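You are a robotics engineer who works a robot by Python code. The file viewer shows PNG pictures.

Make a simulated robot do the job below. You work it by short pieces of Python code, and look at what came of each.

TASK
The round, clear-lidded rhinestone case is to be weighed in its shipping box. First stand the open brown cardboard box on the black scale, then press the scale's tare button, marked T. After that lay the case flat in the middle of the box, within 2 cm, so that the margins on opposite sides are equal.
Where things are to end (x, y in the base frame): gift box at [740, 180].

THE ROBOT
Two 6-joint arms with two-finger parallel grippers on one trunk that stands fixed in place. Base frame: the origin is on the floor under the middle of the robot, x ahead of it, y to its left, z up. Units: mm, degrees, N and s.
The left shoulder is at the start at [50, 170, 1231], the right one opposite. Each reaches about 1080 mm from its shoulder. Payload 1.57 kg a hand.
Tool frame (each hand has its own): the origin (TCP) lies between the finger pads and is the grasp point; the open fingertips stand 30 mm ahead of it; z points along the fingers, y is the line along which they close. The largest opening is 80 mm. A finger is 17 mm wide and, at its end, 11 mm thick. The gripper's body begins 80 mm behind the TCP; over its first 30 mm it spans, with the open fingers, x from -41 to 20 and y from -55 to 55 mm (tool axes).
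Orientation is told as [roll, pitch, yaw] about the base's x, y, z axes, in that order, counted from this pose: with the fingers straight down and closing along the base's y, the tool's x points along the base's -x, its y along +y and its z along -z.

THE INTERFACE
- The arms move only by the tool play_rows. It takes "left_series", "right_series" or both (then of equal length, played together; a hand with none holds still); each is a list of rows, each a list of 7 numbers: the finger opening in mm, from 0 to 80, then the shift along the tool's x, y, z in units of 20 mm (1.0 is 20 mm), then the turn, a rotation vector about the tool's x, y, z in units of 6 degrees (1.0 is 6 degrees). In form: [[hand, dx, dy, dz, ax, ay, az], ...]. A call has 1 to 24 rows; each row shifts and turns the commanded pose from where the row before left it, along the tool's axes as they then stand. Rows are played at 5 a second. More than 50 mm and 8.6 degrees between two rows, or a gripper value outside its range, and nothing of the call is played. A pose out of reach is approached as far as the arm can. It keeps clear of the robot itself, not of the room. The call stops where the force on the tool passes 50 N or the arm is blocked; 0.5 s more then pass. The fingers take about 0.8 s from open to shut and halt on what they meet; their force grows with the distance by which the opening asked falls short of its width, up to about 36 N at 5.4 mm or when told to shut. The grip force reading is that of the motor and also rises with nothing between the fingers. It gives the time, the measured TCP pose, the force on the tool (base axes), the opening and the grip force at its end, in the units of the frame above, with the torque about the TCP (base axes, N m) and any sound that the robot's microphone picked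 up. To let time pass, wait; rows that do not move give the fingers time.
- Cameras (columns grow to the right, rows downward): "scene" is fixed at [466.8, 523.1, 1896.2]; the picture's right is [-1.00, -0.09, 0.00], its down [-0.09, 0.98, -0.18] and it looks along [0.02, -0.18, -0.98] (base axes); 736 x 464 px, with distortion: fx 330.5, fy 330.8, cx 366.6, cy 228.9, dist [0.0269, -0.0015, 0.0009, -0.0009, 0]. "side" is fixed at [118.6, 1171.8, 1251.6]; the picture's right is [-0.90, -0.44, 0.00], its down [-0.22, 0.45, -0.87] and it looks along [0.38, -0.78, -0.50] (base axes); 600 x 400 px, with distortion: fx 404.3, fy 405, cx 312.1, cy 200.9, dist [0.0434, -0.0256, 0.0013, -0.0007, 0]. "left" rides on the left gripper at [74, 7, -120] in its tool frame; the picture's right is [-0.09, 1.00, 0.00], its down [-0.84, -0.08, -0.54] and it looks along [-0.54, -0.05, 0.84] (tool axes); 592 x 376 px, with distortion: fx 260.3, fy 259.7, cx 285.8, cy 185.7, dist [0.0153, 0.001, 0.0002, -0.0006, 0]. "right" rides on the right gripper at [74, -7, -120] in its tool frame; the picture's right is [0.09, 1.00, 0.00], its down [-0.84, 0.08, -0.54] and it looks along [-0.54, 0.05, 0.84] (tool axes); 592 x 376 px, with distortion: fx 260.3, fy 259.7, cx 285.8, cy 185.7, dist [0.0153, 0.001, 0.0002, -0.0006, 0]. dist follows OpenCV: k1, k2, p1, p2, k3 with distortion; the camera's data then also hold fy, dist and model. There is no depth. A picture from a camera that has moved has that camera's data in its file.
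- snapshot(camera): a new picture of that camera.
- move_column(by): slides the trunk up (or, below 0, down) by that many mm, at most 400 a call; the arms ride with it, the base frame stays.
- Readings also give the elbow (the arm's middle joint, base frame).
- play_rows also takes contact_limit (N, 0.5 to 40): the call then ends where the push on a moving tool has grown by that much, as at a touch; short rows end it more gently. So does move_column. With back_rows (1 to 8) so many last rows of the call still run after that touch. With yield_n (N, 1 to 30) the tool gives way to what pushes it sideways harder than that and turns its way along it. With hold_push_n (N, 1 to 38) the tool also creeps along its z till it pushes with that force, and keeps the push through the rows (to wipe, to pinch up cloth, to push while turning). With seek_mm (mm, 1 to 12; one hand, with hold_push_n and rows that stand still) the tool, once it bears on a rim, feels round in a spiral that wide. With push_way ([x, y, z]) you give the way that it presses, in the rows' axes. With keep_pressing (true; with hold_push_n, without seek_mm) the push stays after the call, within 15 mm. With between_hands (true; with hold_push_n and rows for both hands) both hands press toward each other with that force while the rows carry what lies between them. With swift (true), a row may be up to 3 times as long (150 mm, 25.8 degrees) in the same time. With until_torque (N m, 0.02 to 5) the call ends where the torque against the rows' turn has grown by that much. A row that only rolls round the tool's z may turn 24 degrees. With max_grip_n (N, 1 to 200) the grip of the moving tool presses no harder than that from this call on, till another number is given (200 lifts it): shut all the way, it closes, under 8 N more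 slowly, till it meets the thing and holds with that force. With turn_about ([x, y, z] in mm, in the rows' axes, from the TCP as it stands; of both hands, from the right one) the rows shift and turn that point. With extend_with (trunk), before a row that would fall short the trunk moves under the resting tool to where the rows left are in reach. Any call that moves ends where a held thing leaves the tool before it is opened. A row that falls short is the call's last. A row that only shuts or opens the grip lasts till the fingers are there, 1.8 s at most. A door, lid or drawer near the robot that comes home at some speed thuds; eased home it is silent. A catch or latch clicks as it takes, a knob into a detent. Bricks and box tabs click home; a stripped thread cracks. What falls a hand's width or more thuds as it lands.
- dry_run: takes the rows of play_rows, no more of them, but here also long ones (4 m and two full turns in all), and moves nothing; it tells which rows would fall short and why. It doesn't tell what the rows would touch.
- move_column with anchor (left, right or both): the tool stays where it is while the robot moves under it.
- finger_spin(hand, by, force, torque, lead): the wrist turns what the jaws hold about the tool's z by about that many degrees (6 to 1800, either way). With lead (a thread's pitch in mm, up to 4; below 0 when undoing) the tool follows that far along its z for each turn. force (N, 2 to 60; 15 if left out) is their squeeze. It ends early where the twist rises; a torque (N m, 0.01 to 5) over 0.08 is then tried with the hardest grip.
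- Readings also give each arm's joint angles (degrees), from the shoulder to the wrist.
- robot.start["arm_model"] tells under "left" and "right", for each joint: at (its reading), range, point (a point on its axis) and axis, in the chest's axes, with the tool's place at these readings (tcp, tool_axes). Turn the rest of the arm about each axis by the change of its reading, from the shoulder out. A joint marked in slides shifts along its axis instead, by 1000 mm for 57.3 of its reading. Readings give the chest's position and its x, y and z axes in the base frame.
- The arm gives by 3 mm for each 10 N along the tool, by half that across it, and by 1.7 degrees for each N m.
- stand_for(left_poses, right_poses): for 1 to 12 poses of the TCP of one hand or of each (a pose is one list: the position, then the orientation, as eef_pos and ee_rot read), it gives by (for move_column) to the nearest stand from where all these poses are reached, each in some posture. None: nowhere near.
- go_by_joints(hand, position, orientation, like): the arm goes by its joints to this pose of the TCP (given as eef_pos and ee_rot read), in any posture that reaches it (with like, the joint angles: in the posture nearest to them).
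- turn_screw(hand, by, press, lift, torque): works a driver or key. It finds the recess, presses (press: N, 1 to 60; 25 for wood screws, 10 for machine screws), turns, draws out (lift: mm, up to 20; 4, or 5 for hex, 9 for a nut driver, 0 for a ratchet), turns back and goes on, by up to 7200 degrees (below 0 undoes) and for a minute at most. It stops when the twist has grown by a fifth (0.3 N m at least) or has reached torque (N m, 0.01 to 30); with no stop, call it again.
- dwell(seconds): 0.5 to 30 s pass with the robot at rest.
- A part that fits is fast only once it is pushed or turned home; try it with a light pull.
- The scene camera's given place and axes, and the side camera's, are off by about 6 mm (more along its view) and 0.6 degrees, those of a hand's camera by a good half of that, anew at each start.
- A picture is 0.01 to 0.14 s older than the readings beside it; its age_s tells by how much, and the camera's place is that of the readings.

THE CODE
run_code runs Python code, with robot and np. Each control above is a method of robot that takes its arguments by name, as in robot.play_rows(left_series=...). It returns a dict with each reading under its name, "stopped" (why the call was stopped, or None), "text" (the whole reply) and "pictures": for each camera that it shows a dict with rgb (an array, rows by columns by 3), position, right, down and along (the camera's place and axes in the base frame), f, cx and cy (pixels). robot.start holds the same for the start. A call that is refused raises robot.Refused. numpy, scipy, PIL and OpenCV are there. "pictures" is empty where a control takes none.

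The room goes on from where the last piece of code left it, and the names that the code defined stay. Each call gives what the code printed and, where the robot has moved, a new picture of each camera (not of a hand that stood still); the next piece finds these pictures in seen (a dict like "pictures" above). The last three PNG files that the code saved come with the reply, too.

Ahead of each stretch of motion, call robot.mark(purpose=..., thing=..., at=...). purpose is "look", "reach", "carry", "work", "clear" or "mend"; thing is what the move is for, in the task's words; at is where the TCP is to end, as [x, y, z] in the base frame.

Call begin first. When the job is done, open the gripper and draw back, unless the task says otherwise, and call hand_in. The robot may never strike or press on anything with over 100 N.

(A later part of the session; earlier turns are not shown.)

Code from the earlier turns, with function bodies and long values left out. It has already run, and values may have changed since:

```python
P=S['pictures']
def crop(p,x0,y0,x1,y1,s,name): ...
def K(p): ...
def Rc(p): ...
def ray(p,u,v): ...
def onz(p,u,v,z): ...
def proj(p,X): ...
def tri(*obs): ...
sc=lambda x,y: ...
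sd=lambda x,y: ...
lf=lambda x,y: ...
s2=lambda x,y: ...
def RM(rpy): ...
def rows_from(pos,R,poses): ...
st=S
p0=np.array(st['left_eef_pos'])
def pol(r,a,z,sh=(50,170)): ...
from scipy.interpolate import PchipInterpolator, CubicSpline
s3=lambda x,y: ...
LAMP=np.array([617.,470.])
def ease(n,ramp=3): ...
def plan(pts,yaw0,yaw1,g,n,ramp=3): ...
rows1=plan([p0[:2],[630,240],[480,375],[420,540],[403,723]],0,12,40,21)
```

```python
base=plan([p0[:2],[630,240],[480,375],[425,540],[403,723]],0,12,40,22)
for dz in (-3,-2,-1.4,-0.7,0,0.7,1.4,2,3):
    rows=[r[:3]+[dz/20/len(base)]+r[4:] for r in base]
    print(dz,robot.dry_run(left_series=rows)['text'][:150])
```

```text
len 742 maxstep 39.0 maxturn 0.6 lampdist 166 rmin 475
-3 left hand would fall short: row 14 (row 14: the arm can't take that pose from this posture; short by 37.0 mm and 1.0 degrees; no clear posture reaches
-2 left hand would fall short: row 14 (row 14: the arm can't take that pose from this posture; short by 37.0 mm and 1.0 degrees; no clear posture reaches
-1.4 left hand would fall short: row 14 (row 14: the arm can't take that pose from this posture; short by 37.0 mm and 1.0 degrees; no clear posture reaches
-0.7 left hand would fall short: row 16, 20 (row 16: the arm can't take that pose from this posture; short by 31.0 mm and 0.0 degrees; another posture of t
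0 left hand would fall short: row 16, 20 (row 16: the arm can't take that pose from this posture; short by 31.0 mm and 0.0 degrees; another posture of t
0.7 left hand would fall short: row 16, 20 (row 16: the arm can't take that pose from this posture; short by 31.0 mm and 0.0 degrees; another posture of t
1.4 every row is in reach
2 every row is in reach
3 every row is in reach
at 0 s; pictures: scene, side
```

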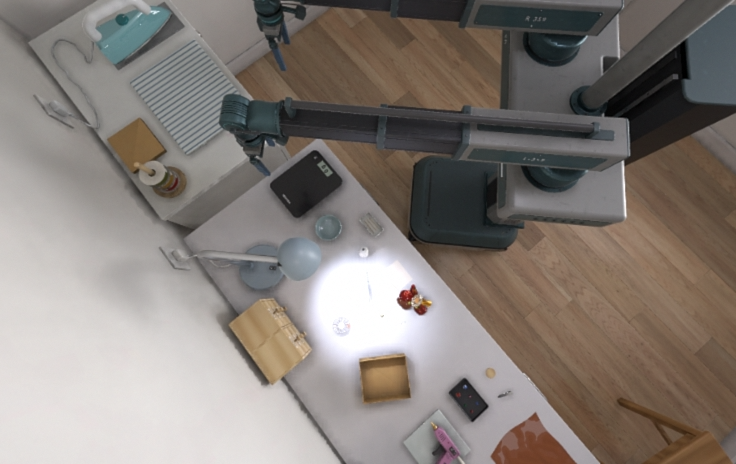

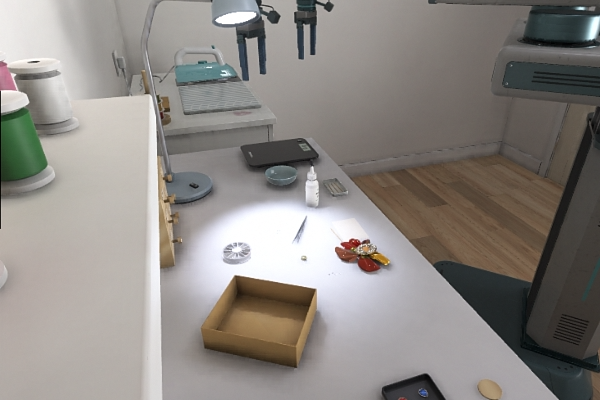

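```python
def show(r):
    global st
    st=r
    print({k:r[k] for k in r if k in('stopped','t','left_eef_pos','left_ee_rot','left_ft_force','left_torque','left_grip_width','left_grip_force','left_joint angles','right_eef_pos','right_ft_force','chest position') or 'sound' in k})
def withdz(base,dz):
    A=np.array(base);w=np.linalg.norm(A[:,1:3],axis=1);w=w/w.sum()
    A[:,3]+=dz/20*w
    return A.tolist()
def level(base,cands=np.arange(-4,4.1,.5)):
    ok=[dz for dz in cands if 'every row' in robot.dry_run(left_series=withdz(base,dz))['text']]
    print('ok dz',ok)
    assert ok
    return withdz(base,ok[len(ok)//2])
rows=level(base)
robot.mark(purpose='reach',thing='open brown cardboard box',at=[403,723,798])
r=robot.play_rows(left_series=rows);show(r);print(r['text'])
```

```text
ok dz [np.float64(1.0), np.float64(1.5), np.float64(2.0), np.float64(2.5)]
{'stopped': None, 't': 1.2, 'left_eef_pos': [719.9, 198.1, 1009.1], 'left_ee_rot': [-0.1, 0.1, 1.2], 'left_ft_force': [-0.2, 0.5, 0.2], 'left_torque': [-0.01, 0.0, -0.01], 'left_grip_width': 40.0, 'left_grip_force': 0.1, 'left_joint angles': [2.3, 0.0, 6.6, 8.8, 0.1, -90.0, -1.1], 'right_eef_pos': [794.7, -169.9, 1008.4], 'right_ft_force': [0.6, 0.6, 0.1], 'chest position': [2.4, 0.0, 1229.7]}
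t: 1.2
left_eef_pos: [719.9, 198.1, 1009.1]
left_ee_rot: [-0.1, 0.1, 1.2]
left_ft_force: [-0.2, 0.5, 0.2]
left_torque: [-0.01, 0.0, -0.01]
left_grip_width: 40.0
left_grip_force: 0.1
left_joint angles: [2.3, 0.0, 6.6, 8.8, 0.1, -90.0, -1.1]
left_elbow: [617.5, 190.5, 1230.5]
left hand out of reach, approached as far as the arm can: row 4 (row 4: the arm can't take that pose from this posture; short by 20.0 mm and 0.0 degrees)
right_eef_pos: [794.7, -169.9, 1008.4]
right_ee_rot: [-0.1, 0.0, 0.0]
right_ft_force: [0.6, 0.6, 0.1]
right_torque: [0.01, 0.0, 0.02]
right_grip_width: 80.1
right_grip_force: 0.0
right_joint angles: [0.0, 0.0, 8.5, 11.1, 0.0, -90.0, 0.0]
right_elbow: [690.3, -168.7, 1231.9]
left joints allow a turn about the tool's z of: [170.0, -170.0]
trunk travel left (down, up): [-736.0, 234.0]
chest position: [2.4, 0.0, 1229.7]
chest axes: [[1.0, -0.0001, -0.0018], [0.0001, 1.0, 0.0], [0.0018, 0.0, 1.0]]
at 1 s; pictures: scene, left, side
```

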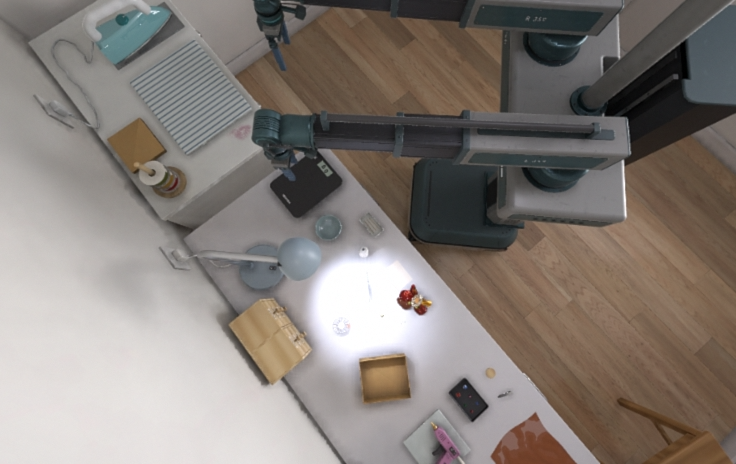

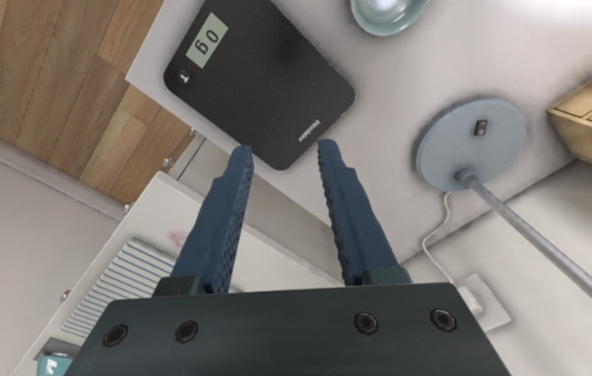

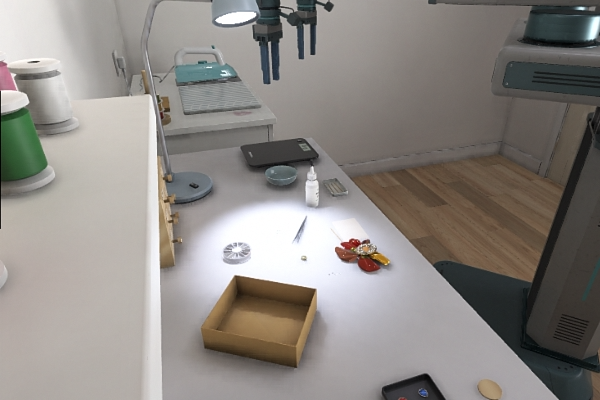

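```python
P1=dict(seen)
import re
def dr(rows):
    t=robot.dry_run(left_series=rows)['text']
    if 'every row' in t: return 'ok'
    m=re.search(r'short: row ([\d, ]+).*short by ([\d.]+)',t); return m.group(1).strip()+':'+m.group(2)
pc=np.array(st['left_eef_pos'])
base=plan([pc[:2],[600,262],[480,375],[425,540],[403,723]],1.2,12,40,22)
for off in np.arange(-2,3.1,.5):
    out=[]
    for dz in (-1,0,.5,1,1.5,2,3):
        rows=withdz(base,dz); rows[0][3]+=off/20
        out.append(dr(rows))
    print(off,out)
```

```text
len 662 maxstep 34.8 maxturn 0.6 lampdist 166 rmin 475
-2.0 ['1, 12, 16:6.0', '1, 13, 16:6.0', '1, 13, 16:6.0', '1, 14:6.0', '1, 14:6.0', '1, 14:6.0', '1, 16, 20:6.0']
-1.5 ['1, 12, 16:5.0', '1, 13, 16:5.0', '1, 13, 16:5.0', '1, 14:5.0', '1, 14:5.0', '1, 14:5.0', '1, 16, 20:5.0']
-1.0 ['2, 13, 16:18.0', '2, 14:18.0', '2, 14:18.0', '2, 16, 20:18.0', '2, 16, 20:18.0', '2, 16, 20:18.0', '2:18.0']
-0.5 ['2, 13, 16:9.0', '2, 14:9.0', '2, 14:9.0', '2, 16, 20:9.0', '2, 16, 20:9.0', '12, 16, 20:12.0', '14:33.0']
0.0 ['8, 14:22.0', '8, 14:11.0', '8, 14:11.0', '13:24.0', '13:24.0', '13:24.0', '14:22.0']
0.5 ['8, 14:11.0', '12, 16:12.0', '12, 16:12.0', '14:33.0', '14:33.0', '14:33.0', '16, 20:25.0']
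1.0 ['12, 16:34.0', '13, 16:24.0', '13, 16:24.0', '14:22.0', '14:22.0', '14:22.0', '16, 20:13.0']
1.5 ['12, 16:12.0', '14:33.0', '14:33.0', '14:11.0', '14:11.0', '14:11.0', 'ok']
2.0 ['13, 16:24.0', '14:22.0', '14:22.0', '16, 20:25.0', '16, 20:25.0', '16, 20:25.0', 'ok']
2.5 ['14:33.0', '14:11.0', '14:11.0', '16, 20:13.0', '16, 20:12.0', '16, 20:12.0', 'ok']
3.0 ['14:22.0', '16:37.0', '16:37.0', 'ok', 'ok', 'ok', 'ok']
at 1 s; pictures: scene, side
```

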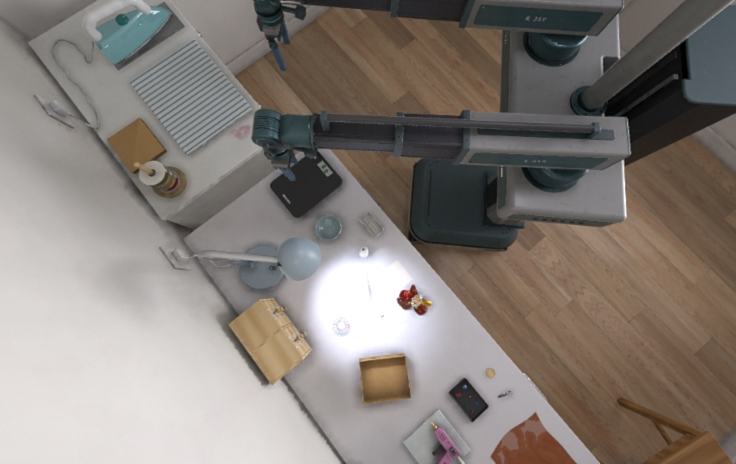

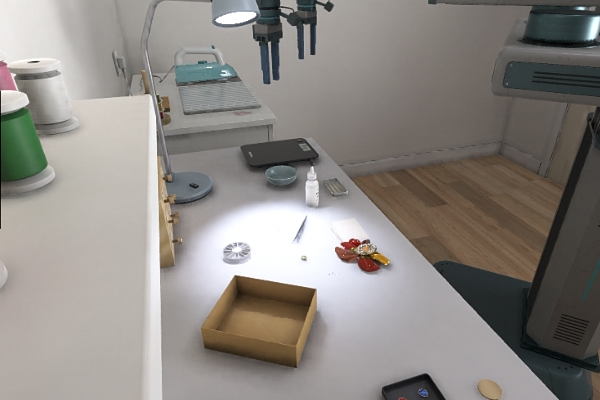

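```python
def band(dx,dy,zs=np.arange(-6,8.1,.5),pre=[]):
    return ''.join('#' if dr(pre+[[40,dx/20,dy/20,z/20,0,0,0],[40,dx/np.hypot(dx,dy),dy/np.hypot(dx,dy),0,0,0,0]])=='ok' else ('|' if abs(z)<1e-6 else '.') for z in zs)
for d in [(10,0),(0,10),(250,0),(-150,0),(0,300),(0,-150),(250,400)]:
    print(band(*d),d)
```

```text
............########......... (10, 0)
............########......... (0, 10)
............|................ (250, 0)
............|########........ (-150, 0)
............|########........ (0, 300)
............|########........ (0, -150)
............|..#######....... (250, 400)
at 1 s; pictures: scene, side
```

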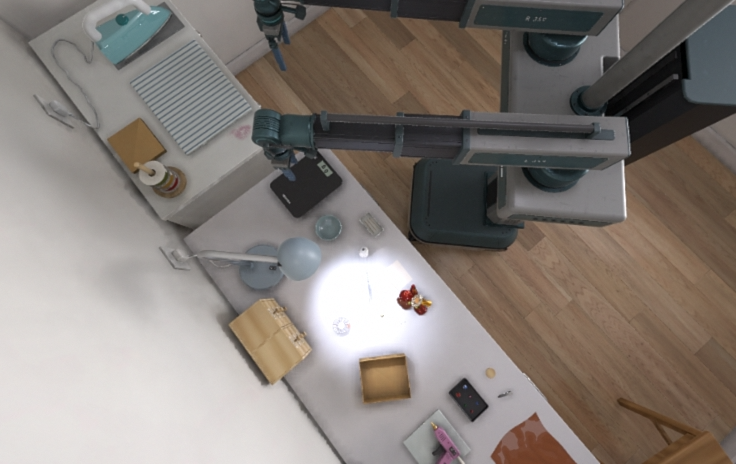

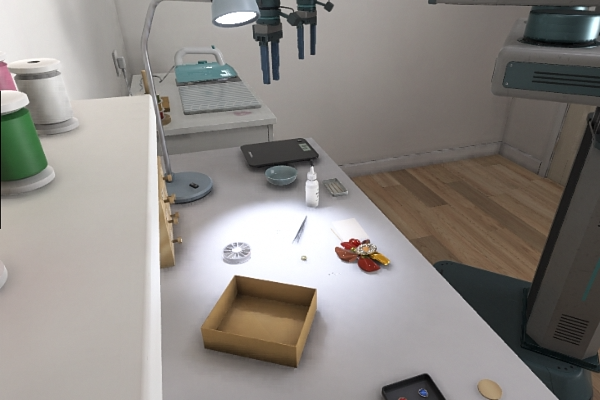

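```python
def level(base):
    offs=np.arange(-4,4.1,.25)
    def mk(off,dz):
        rows=withdz(base,dz); rows[0][3]+=float(off)/20; return rows
    A=np.array(base); d=A[0,1:3]/np.linalg.norm(A[0,1:3]); g=base[0][0]
    ok=[o for o in offs if dr([[g,*(d*.5),o/20,0,0,0],[g,*d,0,0,0,0]])=='ok']
    assert ok,'no start band'
    off=(ok[0]+ok[-1])/2
    L=20*np.linalg.norm(A[:,1:3],axis=1).sum()
    if L<150: 
        print('start band',ok[0],ok[-1],dr(mk(off,0))); return mk(off,0)
    ok2=[z for z in offs if dr(mk(off,z))=='ok']
    assert ok2,'no end band'
    print('start band',ok[0],ok[-1],'end band',ok2[0],ok2[-1])
    return mk(off,(ok2[0]+ok2[-1])/2)
base=plan([pc[:2],[600,262],[480,375],[425,540],[403,723]],1.2,12,40,21)
rows=level(base)
robot.mark(purpose='reach',thing='open brown cardboard box',at=[403,723,798])
r=robot.play_rows(left_series=rows);show(r);print([l for l in r['text'].split('\n') if 'reach' in l])
```

```text
len 662 maxstep 36.8 maxturn 0.6 lampdist 166 rmin 475
start band -0.25 3.5 end band 2.75 4.0
{'stopped': None, 't': 4.3, 'left_eef_pos': [441.5, 460.1, 1007.9], 'left_ee_rot': [0.0, 0.0, 7.6], 'left_ft_force': [0.6, -0.5, 0.8], 'left_torque': [-0.02, 0.01, 0.0], 'left_grip_width': 40.0, 'left_grip_force': 0.0, 'left_joint angles': [36.6, 0.0, 1.5, 3.5, 0.0, -89.9, -28.9], 'right_eef_pos': [794.6, -169.5, 1008.9], 'right_ft_force': [0.6, 0.6, 0.2], 'chest position': [0.9, -0.1, 1229.5]}
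["left hand out of reach, approached as far as the arm can: row 13 (row 13: the arm can't take that pose from this posture; short by 25.0 mm and 0.0 degrees)"]
at 4 s; pictures: scene, left, side
```

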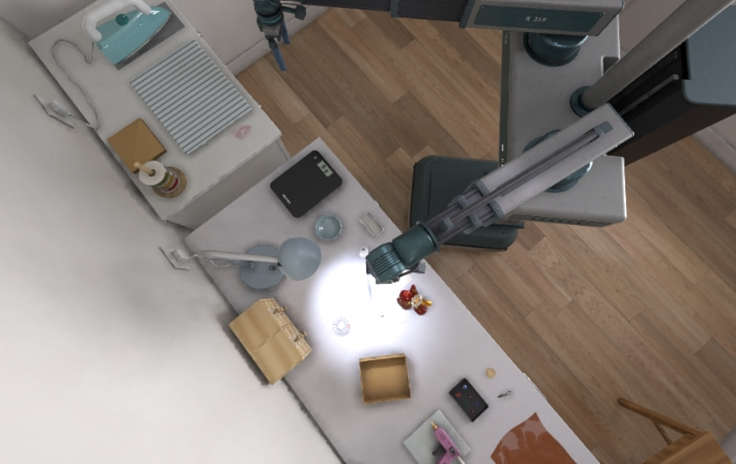

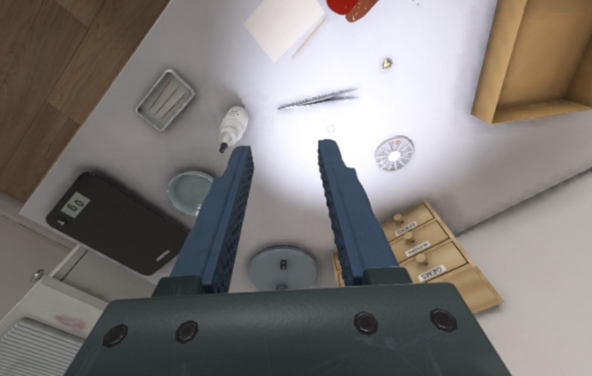

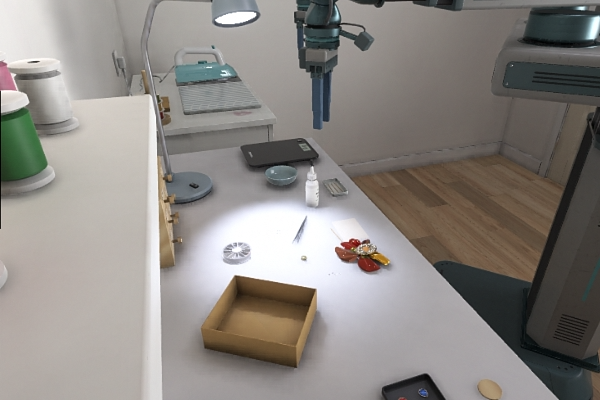

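```python
P2=dict(seen)
print(r['text'])
pc=np.array(st['left_eef_pos']);yaw=st['left_ee_rot'][2]
zs=np.arange(-6,8.1,.5)
def bandto(xy):
    d=RM([0,0,yaw]).T@np.r_[np.array(xy)-pc[:2],0]
    u=d/np.linalg.norm(d); s=''
    for z in zs:
        t=robot.dry_run(left_series=[[40,(d[0]-15*u[0])/20,(d[1]-15*u[1])/20,z/20,0,0,0],[40,u[0]*.75,u[1]*.75,0,0,0,0]])['text']
        s+='#' if 'every' in t else ('|' if abs(z)<1e-6 else ('1' if 'row 1 (' in t else '.'))
    return s
for xy in [(437,480),(430,510),(425,540),(420,580),(412,650),(403,723),(448,440),(480,375),(530,315),(600,262),(720,198),(794,170)]:
    print(bandto(xy),xy)
```

```text
t: 4.3
left_eef_pos: [441.5, 460.1, 1007.9]
left_ee_rot: [0.0, 0.0, 7.6]
left_ft_force: [0.6, -0.5, 0.8]
left_torque: [-0.02, 0.01, 0.0]
left_grip_width: 40.0
left_grip_force: 0.0
left_joint angles: [36.6, 0.0, 1.5, 3.5, 0.0, -89.9, -28.9]
left_elbow: [359.8, 403.7, 1230.8]
left hand out of reach, approached as far as the arm can: row 13 (row 13: the arm can't take that pose from this posture; short by 25.0 mm and 0.0 degrees)
right_eef_pos: [794.6, -169.5, 1008.9]
right_ee_rot: [-0.1, 0.0, 0.0]
right_ft_force: [0.6, 0.6, 0.2]
right_torque: [0.0, 0.01, 0.0]
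right_grip_width: 80.1
right_grip_force: 0.1
right_joint angles: [0.0, 0.0, 8.5, 11.1, 0.0, -90.0, 0.0]
right_elbow: [691.2, -172.1, 1229.2]
left joints allow a turn about the tool's z of: [140.0, -200.0]
trunk travel left (down, up): [-736.0, 234.0]
chest position: [0.9, -0.1, 1229.5]
chest axes: [[1.0, 0.0, -0.0013], [0.0, 1.0, -0.0003], [0.0013, 0.0003, 1.0]]
1111111111.#########111111111 (437, 480)
11111111111.#########11111111 (430, 510)
...........1##########....... (425, 540)
............#########1....... (420, 580)
.........111|########........ (412, 650)
..........11|#######......... (403, 723)
1111111111.#########111111111 (448, 440)
...........1##########....... (480, 375)
.........111#########........ (530, 315)
..........11|######1......... (600, 262)
..........11|########1....... (720, 198)
............|1######11....... (794, 170)
at 4 s; pictures: scene, side
```

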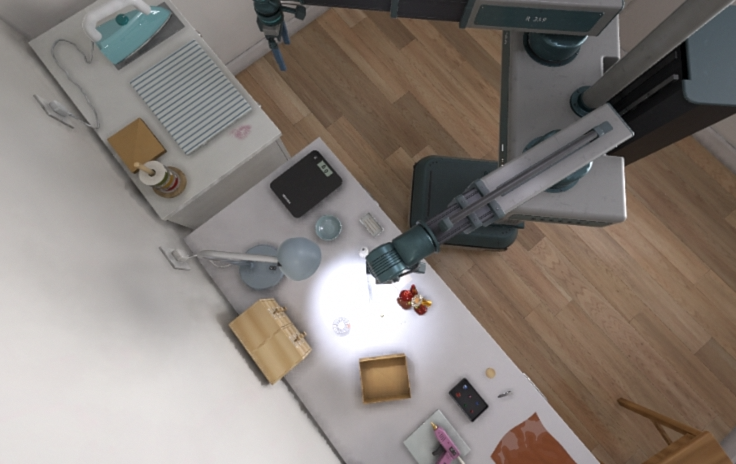

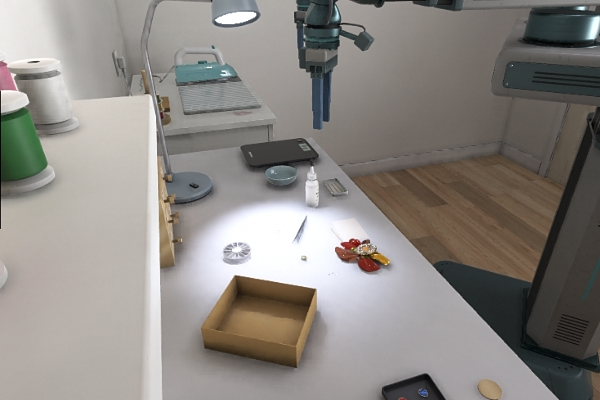

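```python
def bandrows(base):
    s=''
    for z in zs:
        rows=[list(x) for x in base]; rows[0][3]+=float(z)/20
        s+='#' if dr(rows)=='ok' else ('|' if abs(z)<1e-6 else '.')
    return s
for n in (6,10,16,24):
  for y1 in (yaw,12,-30):
    b=plan([pc[:2],[420,590],[403,723]],yaw,y1,40,n,2)
    print(bandrows(b),n,y1)
for y1 in (yaw,-45):
    b=plan([pc[:2],[480,375],[600,240],[695,135]],yaw,y1,40,16,2)
    print(bandrows(b),y1)
print(bandrows([[40,0,0,0,0,0,1]]*10),'yaw only')
print(bandrows([[40,0,0,0,0,0,0]]*10),'none')
```

```text
len 266 maxstep 66.4 maxturn 0.0 lampdist 176 rmin 487
............########......... 6 7.6
len 266 maxstep 66.4 maxturn 1.1 lampdist 176 rmin 487
............########......... 6 12
len 266 maxstep 66.4 maxturn 9.4 lampdist 176 rmin 487
............########......... 6 -30
len 266 maxstep 33.2 maxturn 0.0 lampdist 176 rmin 487
............########......... 10 7.6
len 266 maxstep 33.2 maxturn 0.6 lampdist 176 rmin 487
............########......... 10 12
len 266 maxstep 33.2 maxturn 4.7 lampdist 176 rmin 487
............########......... 10 -30
len 266 maxstep 19.0 maxturn 0.0 lampdist 176 rmin 487
............|....###......... 16 7.6
len 266 maxstep 19.0 maxturn 0.3 lampdist 176 rmin 487
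............|....###......... 16 12
len 266 maxstep 19.0 maxturn 2.7 lampdist 176 rmin 487
............|....###......... 16 -30
len 266 maxstep 12.1 maxturn 0.0 lampdist 176 rmin 487
............|....###......... 24 7.6
len 266 maxstep 12.1 maxturn 0.2 lampdist 176 rmin 487
............|....###......... 24 12
len 266 maxstep 12.1 maxturn 1.7 lampdist 176 rmin 487
............|....###......... 24 -30
len 416 maxstep 29.7 maxturn 0.0 lampdist 166 rmin 476
............|.....##......... 7.6
len 416 maxstep 29.7 maxturn 3.8 lampdist 166 rmin 476
............|.....##......... -45
.........#..|#######......... yaw only
.........############........ none
at 4 s; pictures: scene, side
```

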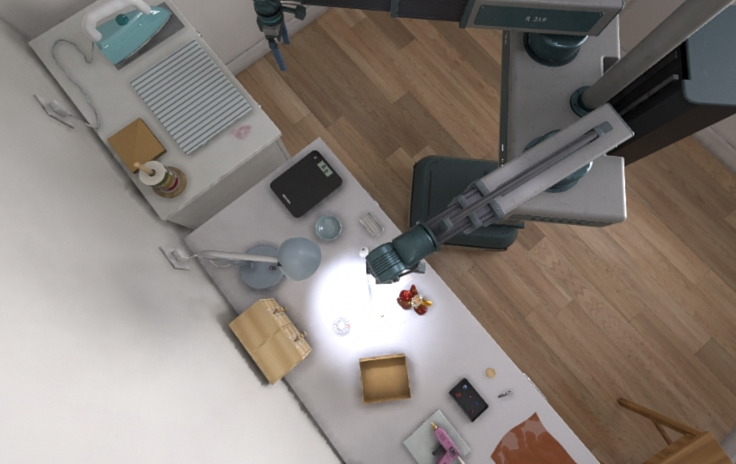

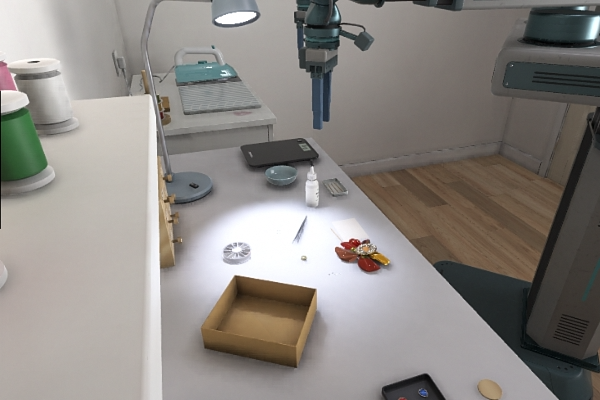

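```python
import io,contextlib
def quiet(f,*a,**k):
    with contextlib.redirect_stdout(io.StringIO()): return f(*a,**k)
for n in (10,11,12,13,14,15,16):
    b=quiet(plan,[pc[:2],[420,590],[403,723]],yaw,12,40,n,0)
    print(bandrows(b),n)
b=quiet(plan,[pc[:2],[480,375],[600,240],[695,135]],yaw,12,40,24,0)
b[0][3]+=1.75/20
for k in (4,8,10,11,12,13,14,15,16):
    s=''
    for z in zs:
        rows=[list(x) for x in b]; rows[k-1][3]+=float(z)/20
        s+='#' if dr(rows)=='ok' else ('|' if abs(z)<1e-6 else '.')
    print(s,'extra at row',k)
```

```text
............########......... 10
............|#######......... 11
............|#######......... 12
............|..#####......... 13
............|...####......... 14
............|...####......... 15
............|.....##......... 16
............|.###............ extra at row 4
............|.####........... extra at row 8
............|.#####.......... extra at row 10
............|.#####.......... extra at row 11
............|.######......... extra at row 12
............|.#######........ extra at row 13
............|.#######........ extra at row 14
............|................ extra at row 15
............|................ extra at row 16
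at 4 s; pictures: scene, side
```

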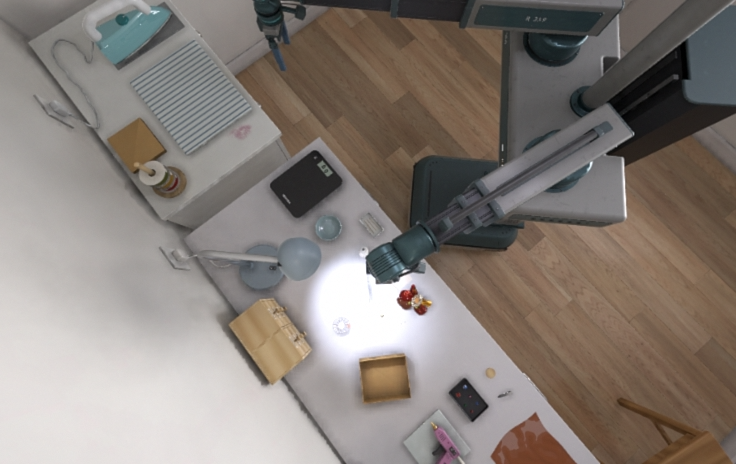

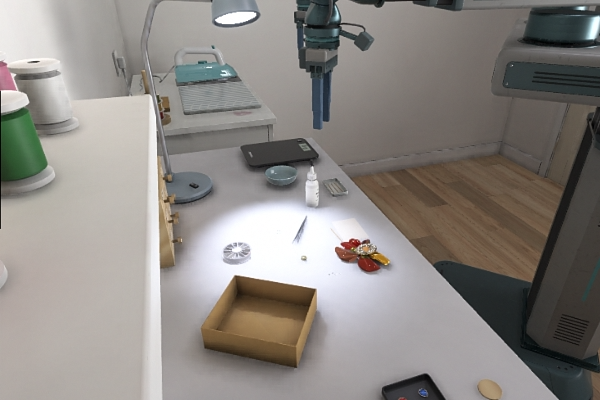

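```python
def level(base):
    offs=np.arange(-4,6.1,.25); rows=[list(x) for x in base]
    for k in (0,12):
        if k>=len(rows): break
        ok=[]
        for o in offs:
            t=[list(x) for x in rows[:k+12]]; t[k][3]+=float(o)/20
            ok.append(dr(t)=='ok')
        runs=[];i=0
        while i<len(ok):
            if ok[i]:
                j=i
                while j+1<len(ok) and ok[j+1]: j+=1
                runs.append((j-i,i,j)); i=j
            i+=1
        assert runs,'no band at row %d'%(k+1)
        _,i,j=max(runs); print('row',k+1,'band',offs[i],offs[j])
        rows[k][3]+=float(offs[i]+offs[j])/40
    return rows
crop(P2['left'],352,0,592,200,5,'a.png')
crop(P1['left'],140,0,380,190,5,'b.png')
crop(P2['left'],20,150,220,300,5,'c.png')
```

```text
at 4 s; pictures: a.png, b.png, c.png
```

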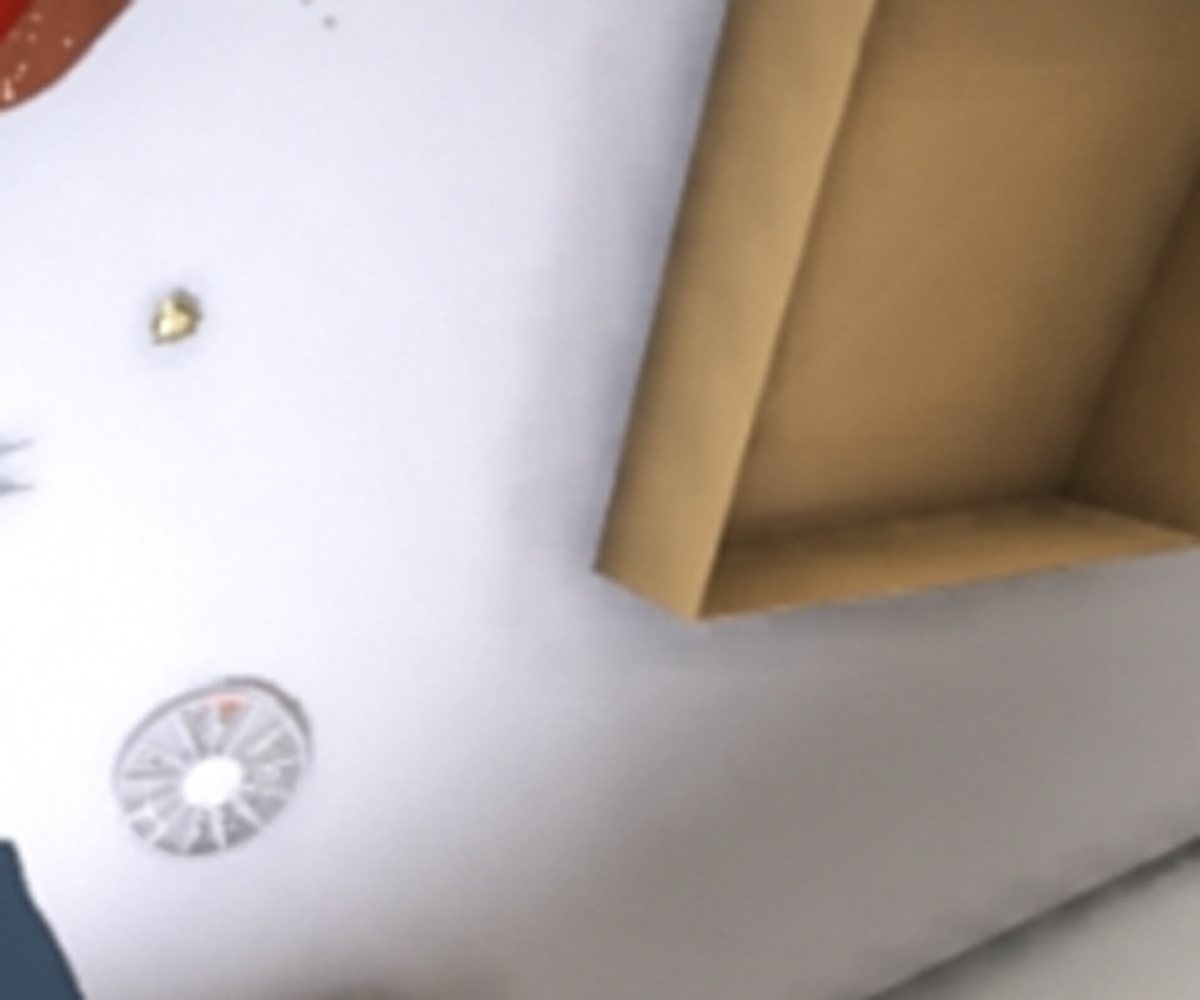

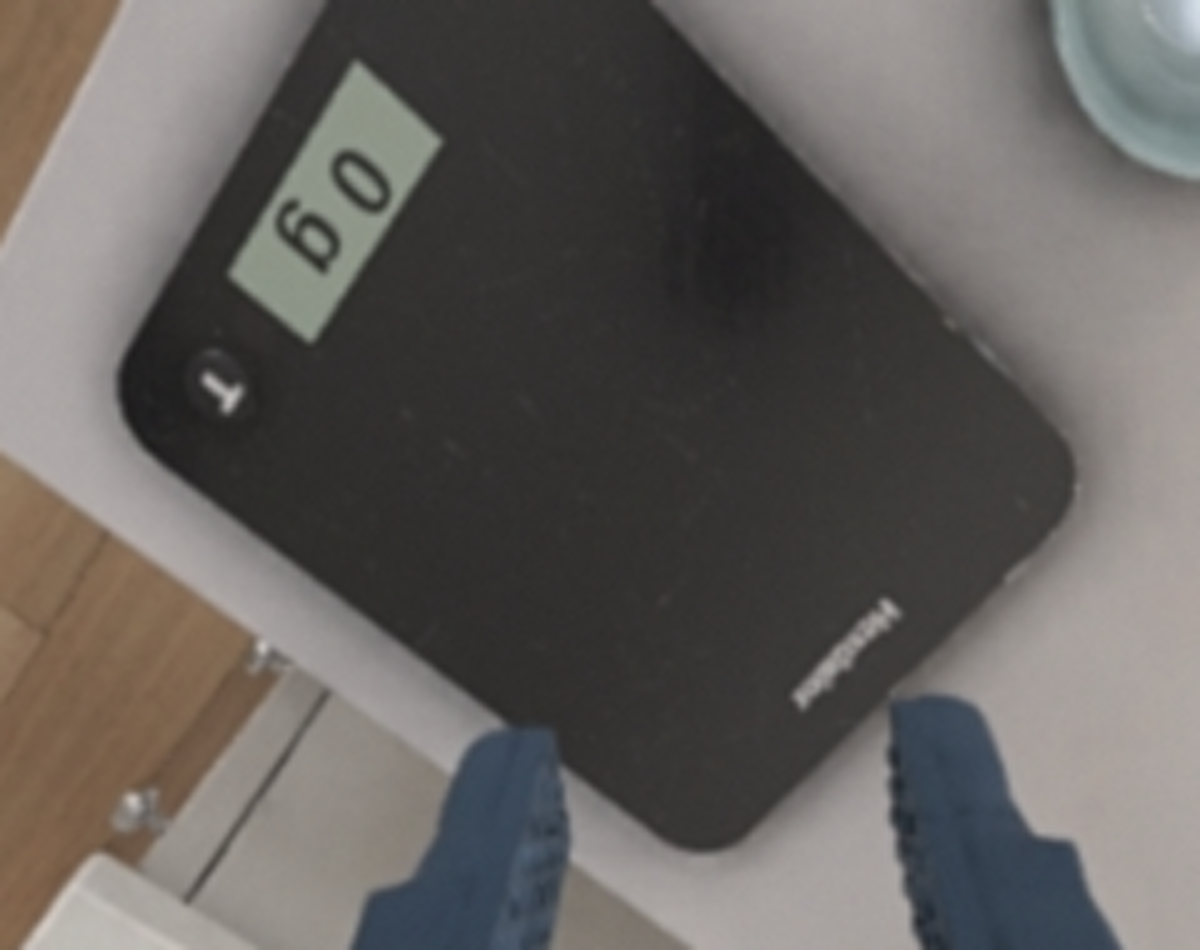

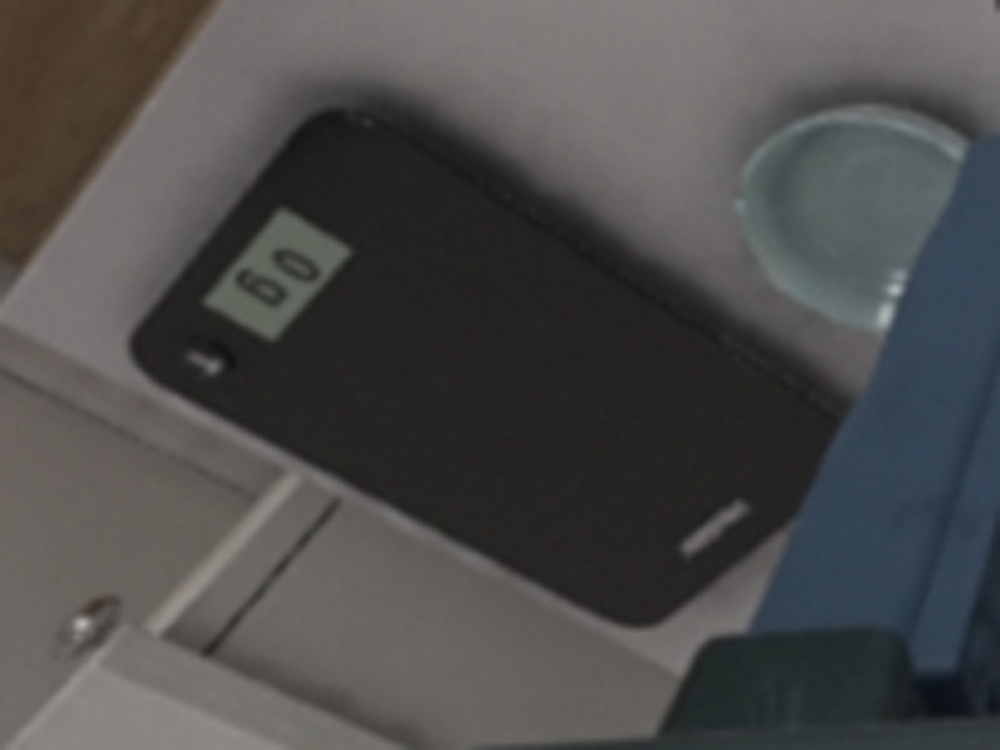

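```python
def mk(p,x0,y0,s): return lambda x,y:(p,x0+(x+.5)/s-.5,y0+(y+.5)/s-.5)
a2=mk(P2['left'],352,0,5);b1=mk(P1['left'],140,0,5);c2=mk(P2['left'],20,150,5);r0=mk(P['right'],392,0,5)
print('corner',tri(a2(698,620),sc(557,957),sd(380,702)),onz(*a2(698,620),795),onz(*a2(595,570),745))
print('case',tri(a2(212,781),sc(486,825),sd(388,598)),onz(*a2(212,781),760))
print('bead',tri(a2(175,318),sc(648,783),sd(655,632)))
print('T',tri(b1(222,390),c2(207,362),lf(375,21)),tri(b1(222,390),c2(207,362),lf(375,21),r0(473,132)))
print('disp',tri(b1(311,346),c2(276,343),r0(592,95)),tri(b1(445,140),c2(354,250)),tri(b1(356,58),c2(282,207)),tri(b1(226,274),c2(202,302)))
print('switch',tri(lf(1050,132),(P1['left'],481,127.5),(P2['left'],283,264.5)))
for z in (760,766):
  for nm,pts in dict(left=[(170,470),(650,835)],far=[(750,828),(1050,535)],right=[(1050,425),(655,0)],near=[(325,0),(135,335)]).items():
    print(nm,[onz(*b1(*q),z).round() for q in pts])
print('case rim',[onz(*a2(*q),760).round() for q in [(113,780),(315,740),(235,678),(190,858)]])
```

```text
corner (array([475.3, 737.9, 791.2]), [1.8, 4.2, 2.9]) [475.7442832  734.09214345 795.        ] [477.79548808 737.91703511 745.        ]
case (array([543.5, 642.2, 759.1]), [5.0, 5.4, 2.2]) [544.07494816 636.5737558  760.        ]
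bead (array([413.2, 598.3, 751.2]), [4.1, 5.1, 3.3])
T (array([704.4,  62.9, 760.3]), [0.4, 0.9, 1.0]) (array([705.5,  62.7, 759.8]), [0.8, 1.6, 1.3, 2.8])
disp (array([697.1,  87.9, 757.6]), [1.0, 0.9, 1.9]) (array([652.4, 131.4, 758.1]), [0.8, 0.8]) (array([634.9, 113.8, 758.1]), [0.6, 0.6]) (array([677.6,  70.3, 758.3]), [0.5, 0.5])
switch (array([801.4, 473.1, 765. ]), [1.8, 0.3, 2.1])
left [array([724.,  42., 760.]), array([846., 161., 760.])]
far [array([846., 194., 760.]), array([759., 284., 760.])]
right [array([729., 282., 760.]), array([629., 186., 760.])]
near [array([624., 110., 760.]), array([690.,  44., 760.])]
left [array([723.,  45., 766.]), array([843., 162., 766.])]
far [array([843., 194., 766.]), array([757., 283., 766.])]
right [array([728., 281., 766.]), array([630., 186., 766.])]
near [array([625., 112., 766.]), array([689.,  46., 766.])]
case rim [array([545., 605., 760.]), array([529., 664., 760.]), array([510., 634., 760.]), array([572., 637., 760.])]
at 4 s; pictures: none, as the robot has not moved
```

```python
def cur(): return np.array(st['left_eef_pos']),st['left_ee_rot'][2]
def play(rows,**k):
    r=robot.play_rows(left_series=rows,**k);show(r)
    bad=[l for l in r['text'].split('\n') if 'reach' in l or 'sound' in l or 'heard' in l]
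    if bad: print(bad)
    return r,not any('reach' in l for l in bad) and r['stopped'] is None
def col(by,**k):
    r=robot.move_column(by=float(by),**k);show(r)
    bad=[l for l in r['text'].split('\n') if 'sound' in l or 'heard' in l]
    if bad: print(bad)
    return r
pc,yaw=cur()
rows=level(plan([pc[:2],[418,590],[404.5,723]],yaw,12,40,9,2))
robot.mark(purpose='reach',thing='open brown cardboard box',at=[404,723,793])
r,ok=play(rows)
if ok:
    P3=r['pictures']
    r=col(-150)
```

```text
len 266 maxstep 38.0 maxturn 0.6 lampdist 176 rmin 487
row 1 band -0.25 3.25
{'stopped': None, 't': 6.7, 'left_eef_pos': [401.1, 727.0, 1009.8], 'left_ee_rot': [-0.1, 0.1, 11.9], 'left_ft_force': [0.3, -0.9, 0.4], 'left_torque': [-0.01, 0.02, -0.01], 'left_grip_width': 40.0, 'left_grip_force': 0.1, 'left_joint angles': [57.8, 0.0, 6.5, 8.3, 0.0, -90.0, -45.9], 'right_eef_pos': [792.9, -168.3, 1010.3], 'right_ft_force': [0.2, -0.3, -0.6], 'chest position': [1.5, 0.6, 1229.4]}
{'stopped': None, 't': 8.9, 'left_eef_pos': [401.8, 727.2, 859.0], 'left_ee_rot': [0.0, 0.1, 11.9], 'left_ft_force': [0.2, 0.9, 0.3], 'left_torque': [-0.02, 0.05, -0.03], 'left_grip_width': 40.0, 'left_grip_force': 0.0, 'left_joint angles': [57.7, 0.0, 6.4, 8.3, 0.0, -90.0, -45.8], 'right_eef_pos': [791.7, -170.1, 858.8], 'right_ft_force': [0.9, -0.3, 0.0], 'chest position': [0.6, -0.1, 1079.8]}
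at 9 s; pictures: scene, right, left, side
```

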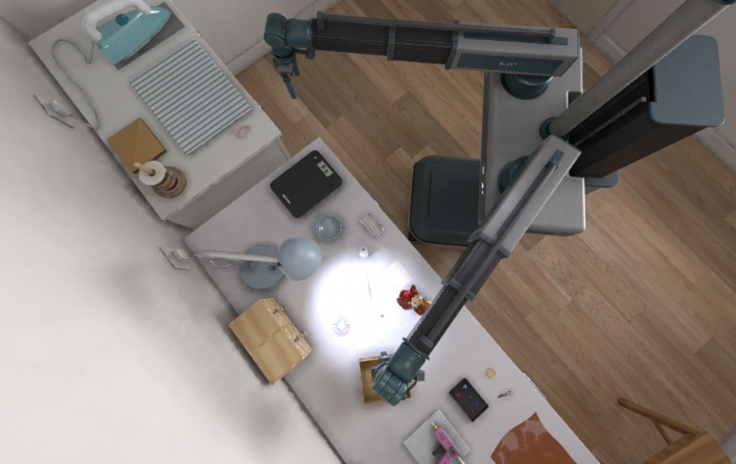

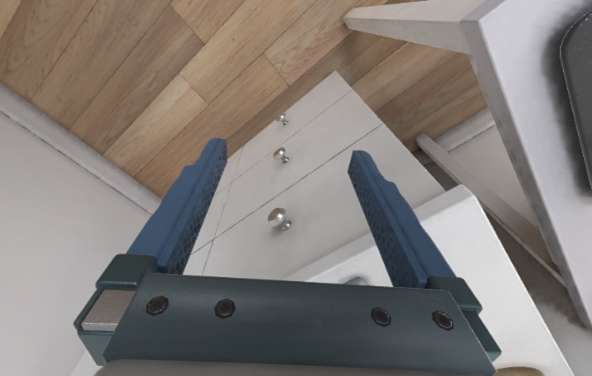

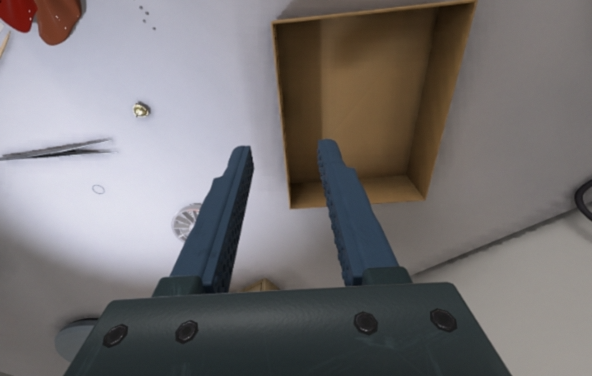

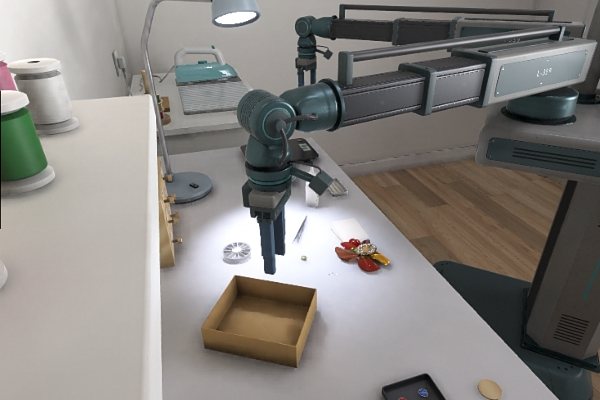

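```python
P4=dict(seen)
crop(P4['left'],255,0,495,220,5,'a.png')
crop(P3['left'],180,0,420,180,5,'b.png')
```

```text
Traceback (most recent call last):
  File "code19", line 4, in <module>
    crop(P3['left'],180,0,420,180,5,'b.png')
         ~~^^^^^^^^
KeyError: 'left'
at 9 s; pictures: a.png
```

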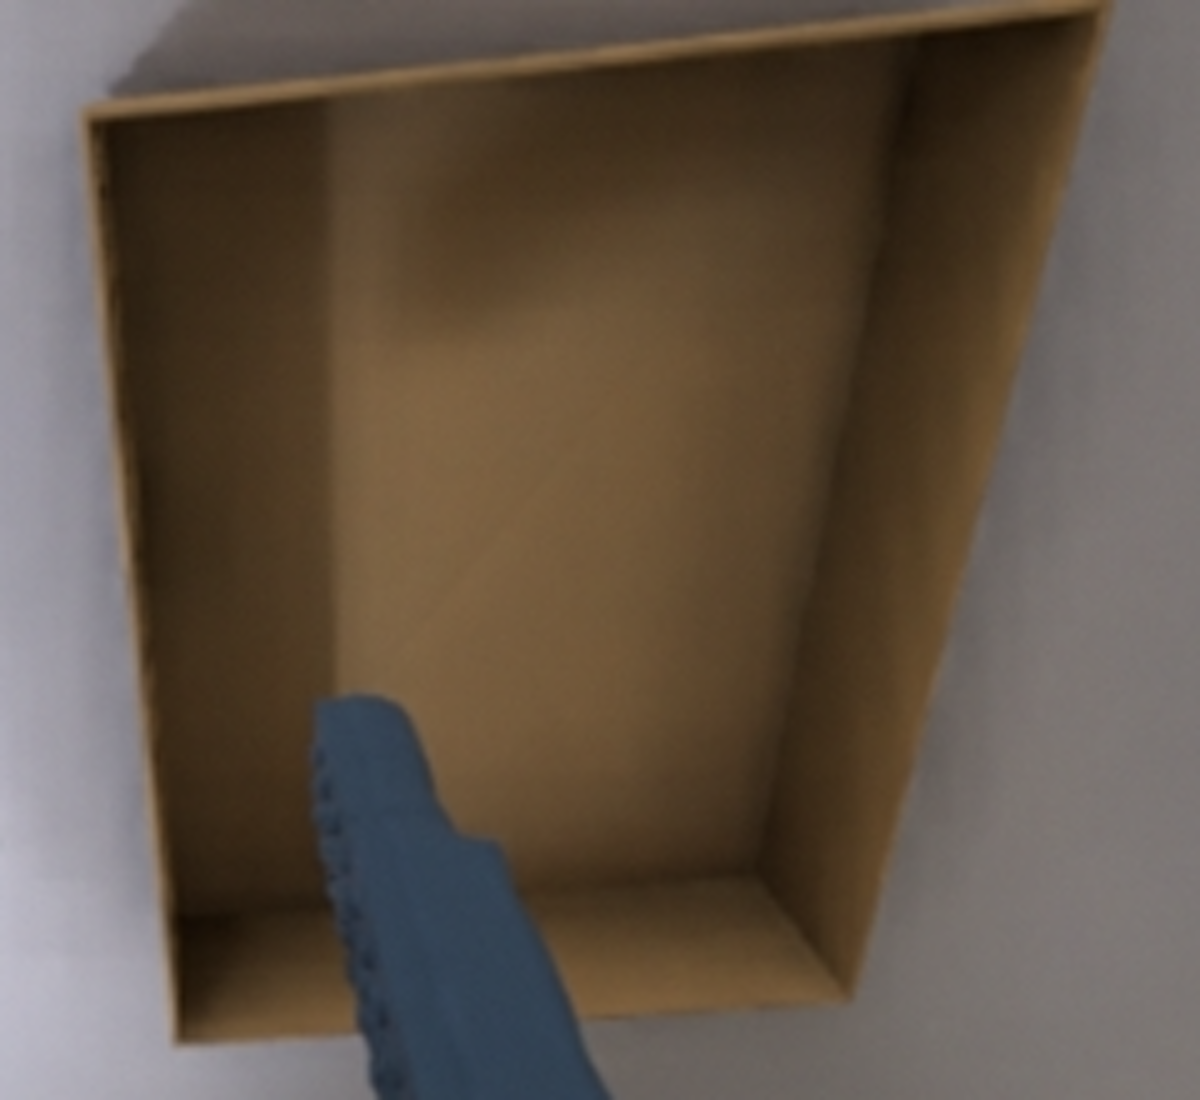

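```python
a4=mk(P4['left'],255,0,5)
print(tri(a4(173,1047),a2(698,620)))
print('bead',tri((P4['left'],141,109),a2(175,318)))
for z in (788,791,794):
    C=np.array([onz(*a4(*q),z) for q in [(173,1047),(82,106),(1112,-3),(855,998)]])
    print(z,C.round(1).tolist(),[round(np.linalg.norm(C[i]-C[i-1]),1) for i in range(4)],[round(np.degrees(np.arctan2(*(C[i]-C[i-1])[1::-1])),1) for i in range(4)],C.mean(0).round(1),(C[0]+C[1])/2)
pc,yaw=cur();Rn=RM(st['left_ee_rot'])
print('tips',proj(P4['left'],[pc+Rn@np.array([8.5,s*20,30]) for s in (-1,1)]), 'seen',a4(315,703)[1:],b1(553,730)[1:])
```

```text
(array([477.4, 739.4, 787.9]), [0.7, 0.7])
bead (array([414.4, 597. , 742.5]), [0.9, 0.9])
788 [[476.6, 739.0, 788.0], [331.9, 710.0, 788.0], [307.9, 830.1, 788.0], [451.3, 859.5, 788.0]] [np.float64(123.1), np.float64(147.5), np.float64(122.5), np.float64(146.4)] [np.float64(-78.1), np.float64(-168.7), np.float64(101.3), np.float64(11.6)] [391.9 784.7 788. ] [404.26154284 724.54223754 788.        ]
791 [[474.3, 738.7, 791.0], [331.9, 710.2, 791.0], [308.2, 828.4, 791.0], [449.4, 857.3, 791.0]] [np.float64(121.2), np.float64(145.2), np.float64(120.5), np.float64(144.1)] [np.float64(-78.1), np.float64(-168.7), np.float64(101.3), np.float64(11.6)] [390.9 783.6 791. ] [403.08318267 724.4568021  791.        ]
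794 [[472.0, 738.4, 794.0], [331.8, 710.3, 794.0], [308.6, 826.6, 794.0], [447.4, 855.1, 794.0]] [np.float64(119.2), np.float64(142.9), np.float64(118.6), np.float64(141.8)] [np.float64(-78.1), np.float64(-168.7), np.float64(101.3), np.float64(11.6)] [390.  782.6 794. ] [401.9048225  724.37136666 794.        ]
tips [[252.37611457 145.00162735]
 [316.7420226  139.45863772]] seen (317.6, 140.2) (250.2, 145.6)
at 9 s; pictures: none, as the robot has not moved
```

```python
robot.mark(purpose='reach',thing='open brown cardboard box',at=[403,726,790])
r=col(-69)
if r['stopped'] is None:
    r,ok=play([[0,0,0,0,0,0,0]],max_grip_n=25)
    P5={'left':robot.snapshot(camera='left')['pictures']['left']}
    zgrasp=st['left_eef_pos'][2]
    crop(P5['left'],0,0,592,376,2,'a.png')
    if st['left_grip_width']<8:
        robot.mark(purpose='carry',thing='open brown cardboard box',at=[697,138,808])
        r=col(165)
```

```text
{'stopped': None, 't': 10.3, 'left_eef_pos': [403.3, 726.5, 790.9], 'left_ee_rot': [0.0, 0.1, 11.9], 'left_ft_force': [0.0, 0.5, -0.4], 'left_torque': [0.01, -0.03, 0.02], 'left_grip_width': 40.0, 'left_grip_force': 0.0, 'left_joint angles': [57.7, 0.0, 6.5, 8.3, 0.0, -90.0, -45.8], 'right_eef_pos': [793.6, -169.7, 790.0], 'right_ft_force': [-0.4, 0.2, -0.1], 'chest position': [0.4, -0.0, 1012.3]}
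{'stopped': None, 't': 12.1, 'left_eef_pos': [402.3, 727.3, 790.1], 'left_ee_rot': [-0.1, -0.1, 12.4], 'left_ft_force': [0.3, 0.3, 1.4], 'left_torque': [0.09, -0.06, -0.04], 'left_grip_width': 0.2, 'left_grip_force': 36.1, 'left_joint angles': [57.8, 0.0, 6.5, 8.3, 0.1, -90.0, -45.4], 'right_eef_pos': [794.1, -169.5, 790.3], 'right_ft_force': [-0.7, -0.8, 0.1], 'chest position': [0.2, -0.3, 1011.1]}
{'stopped': None, 't': 14.5, 'left_eef_pos': [403.4, 727.5, 955.6], 'left_ee_rot': [-0.3, 0.0, 12.3], 'left_ft_force': [0.4, -0.1, 0.4], 'left_torque': [0.0, 0.0, 0.01], 'left_grip_width': 0.2, 'left_grip_force': 36.0, 'left_joint angles': [57.8, 0.0, 6.5, 8.3, 0.2, -90.1, -45.4], 'right_eef_pos': [795.1, -170.7, 954.7], 'right_ft_force': [0.0, -0.4, 0.5], 'chest position': [1.2, 1.2, 1175.6]}
at 15 s; pictures: scene, right, left, side, a.png
```

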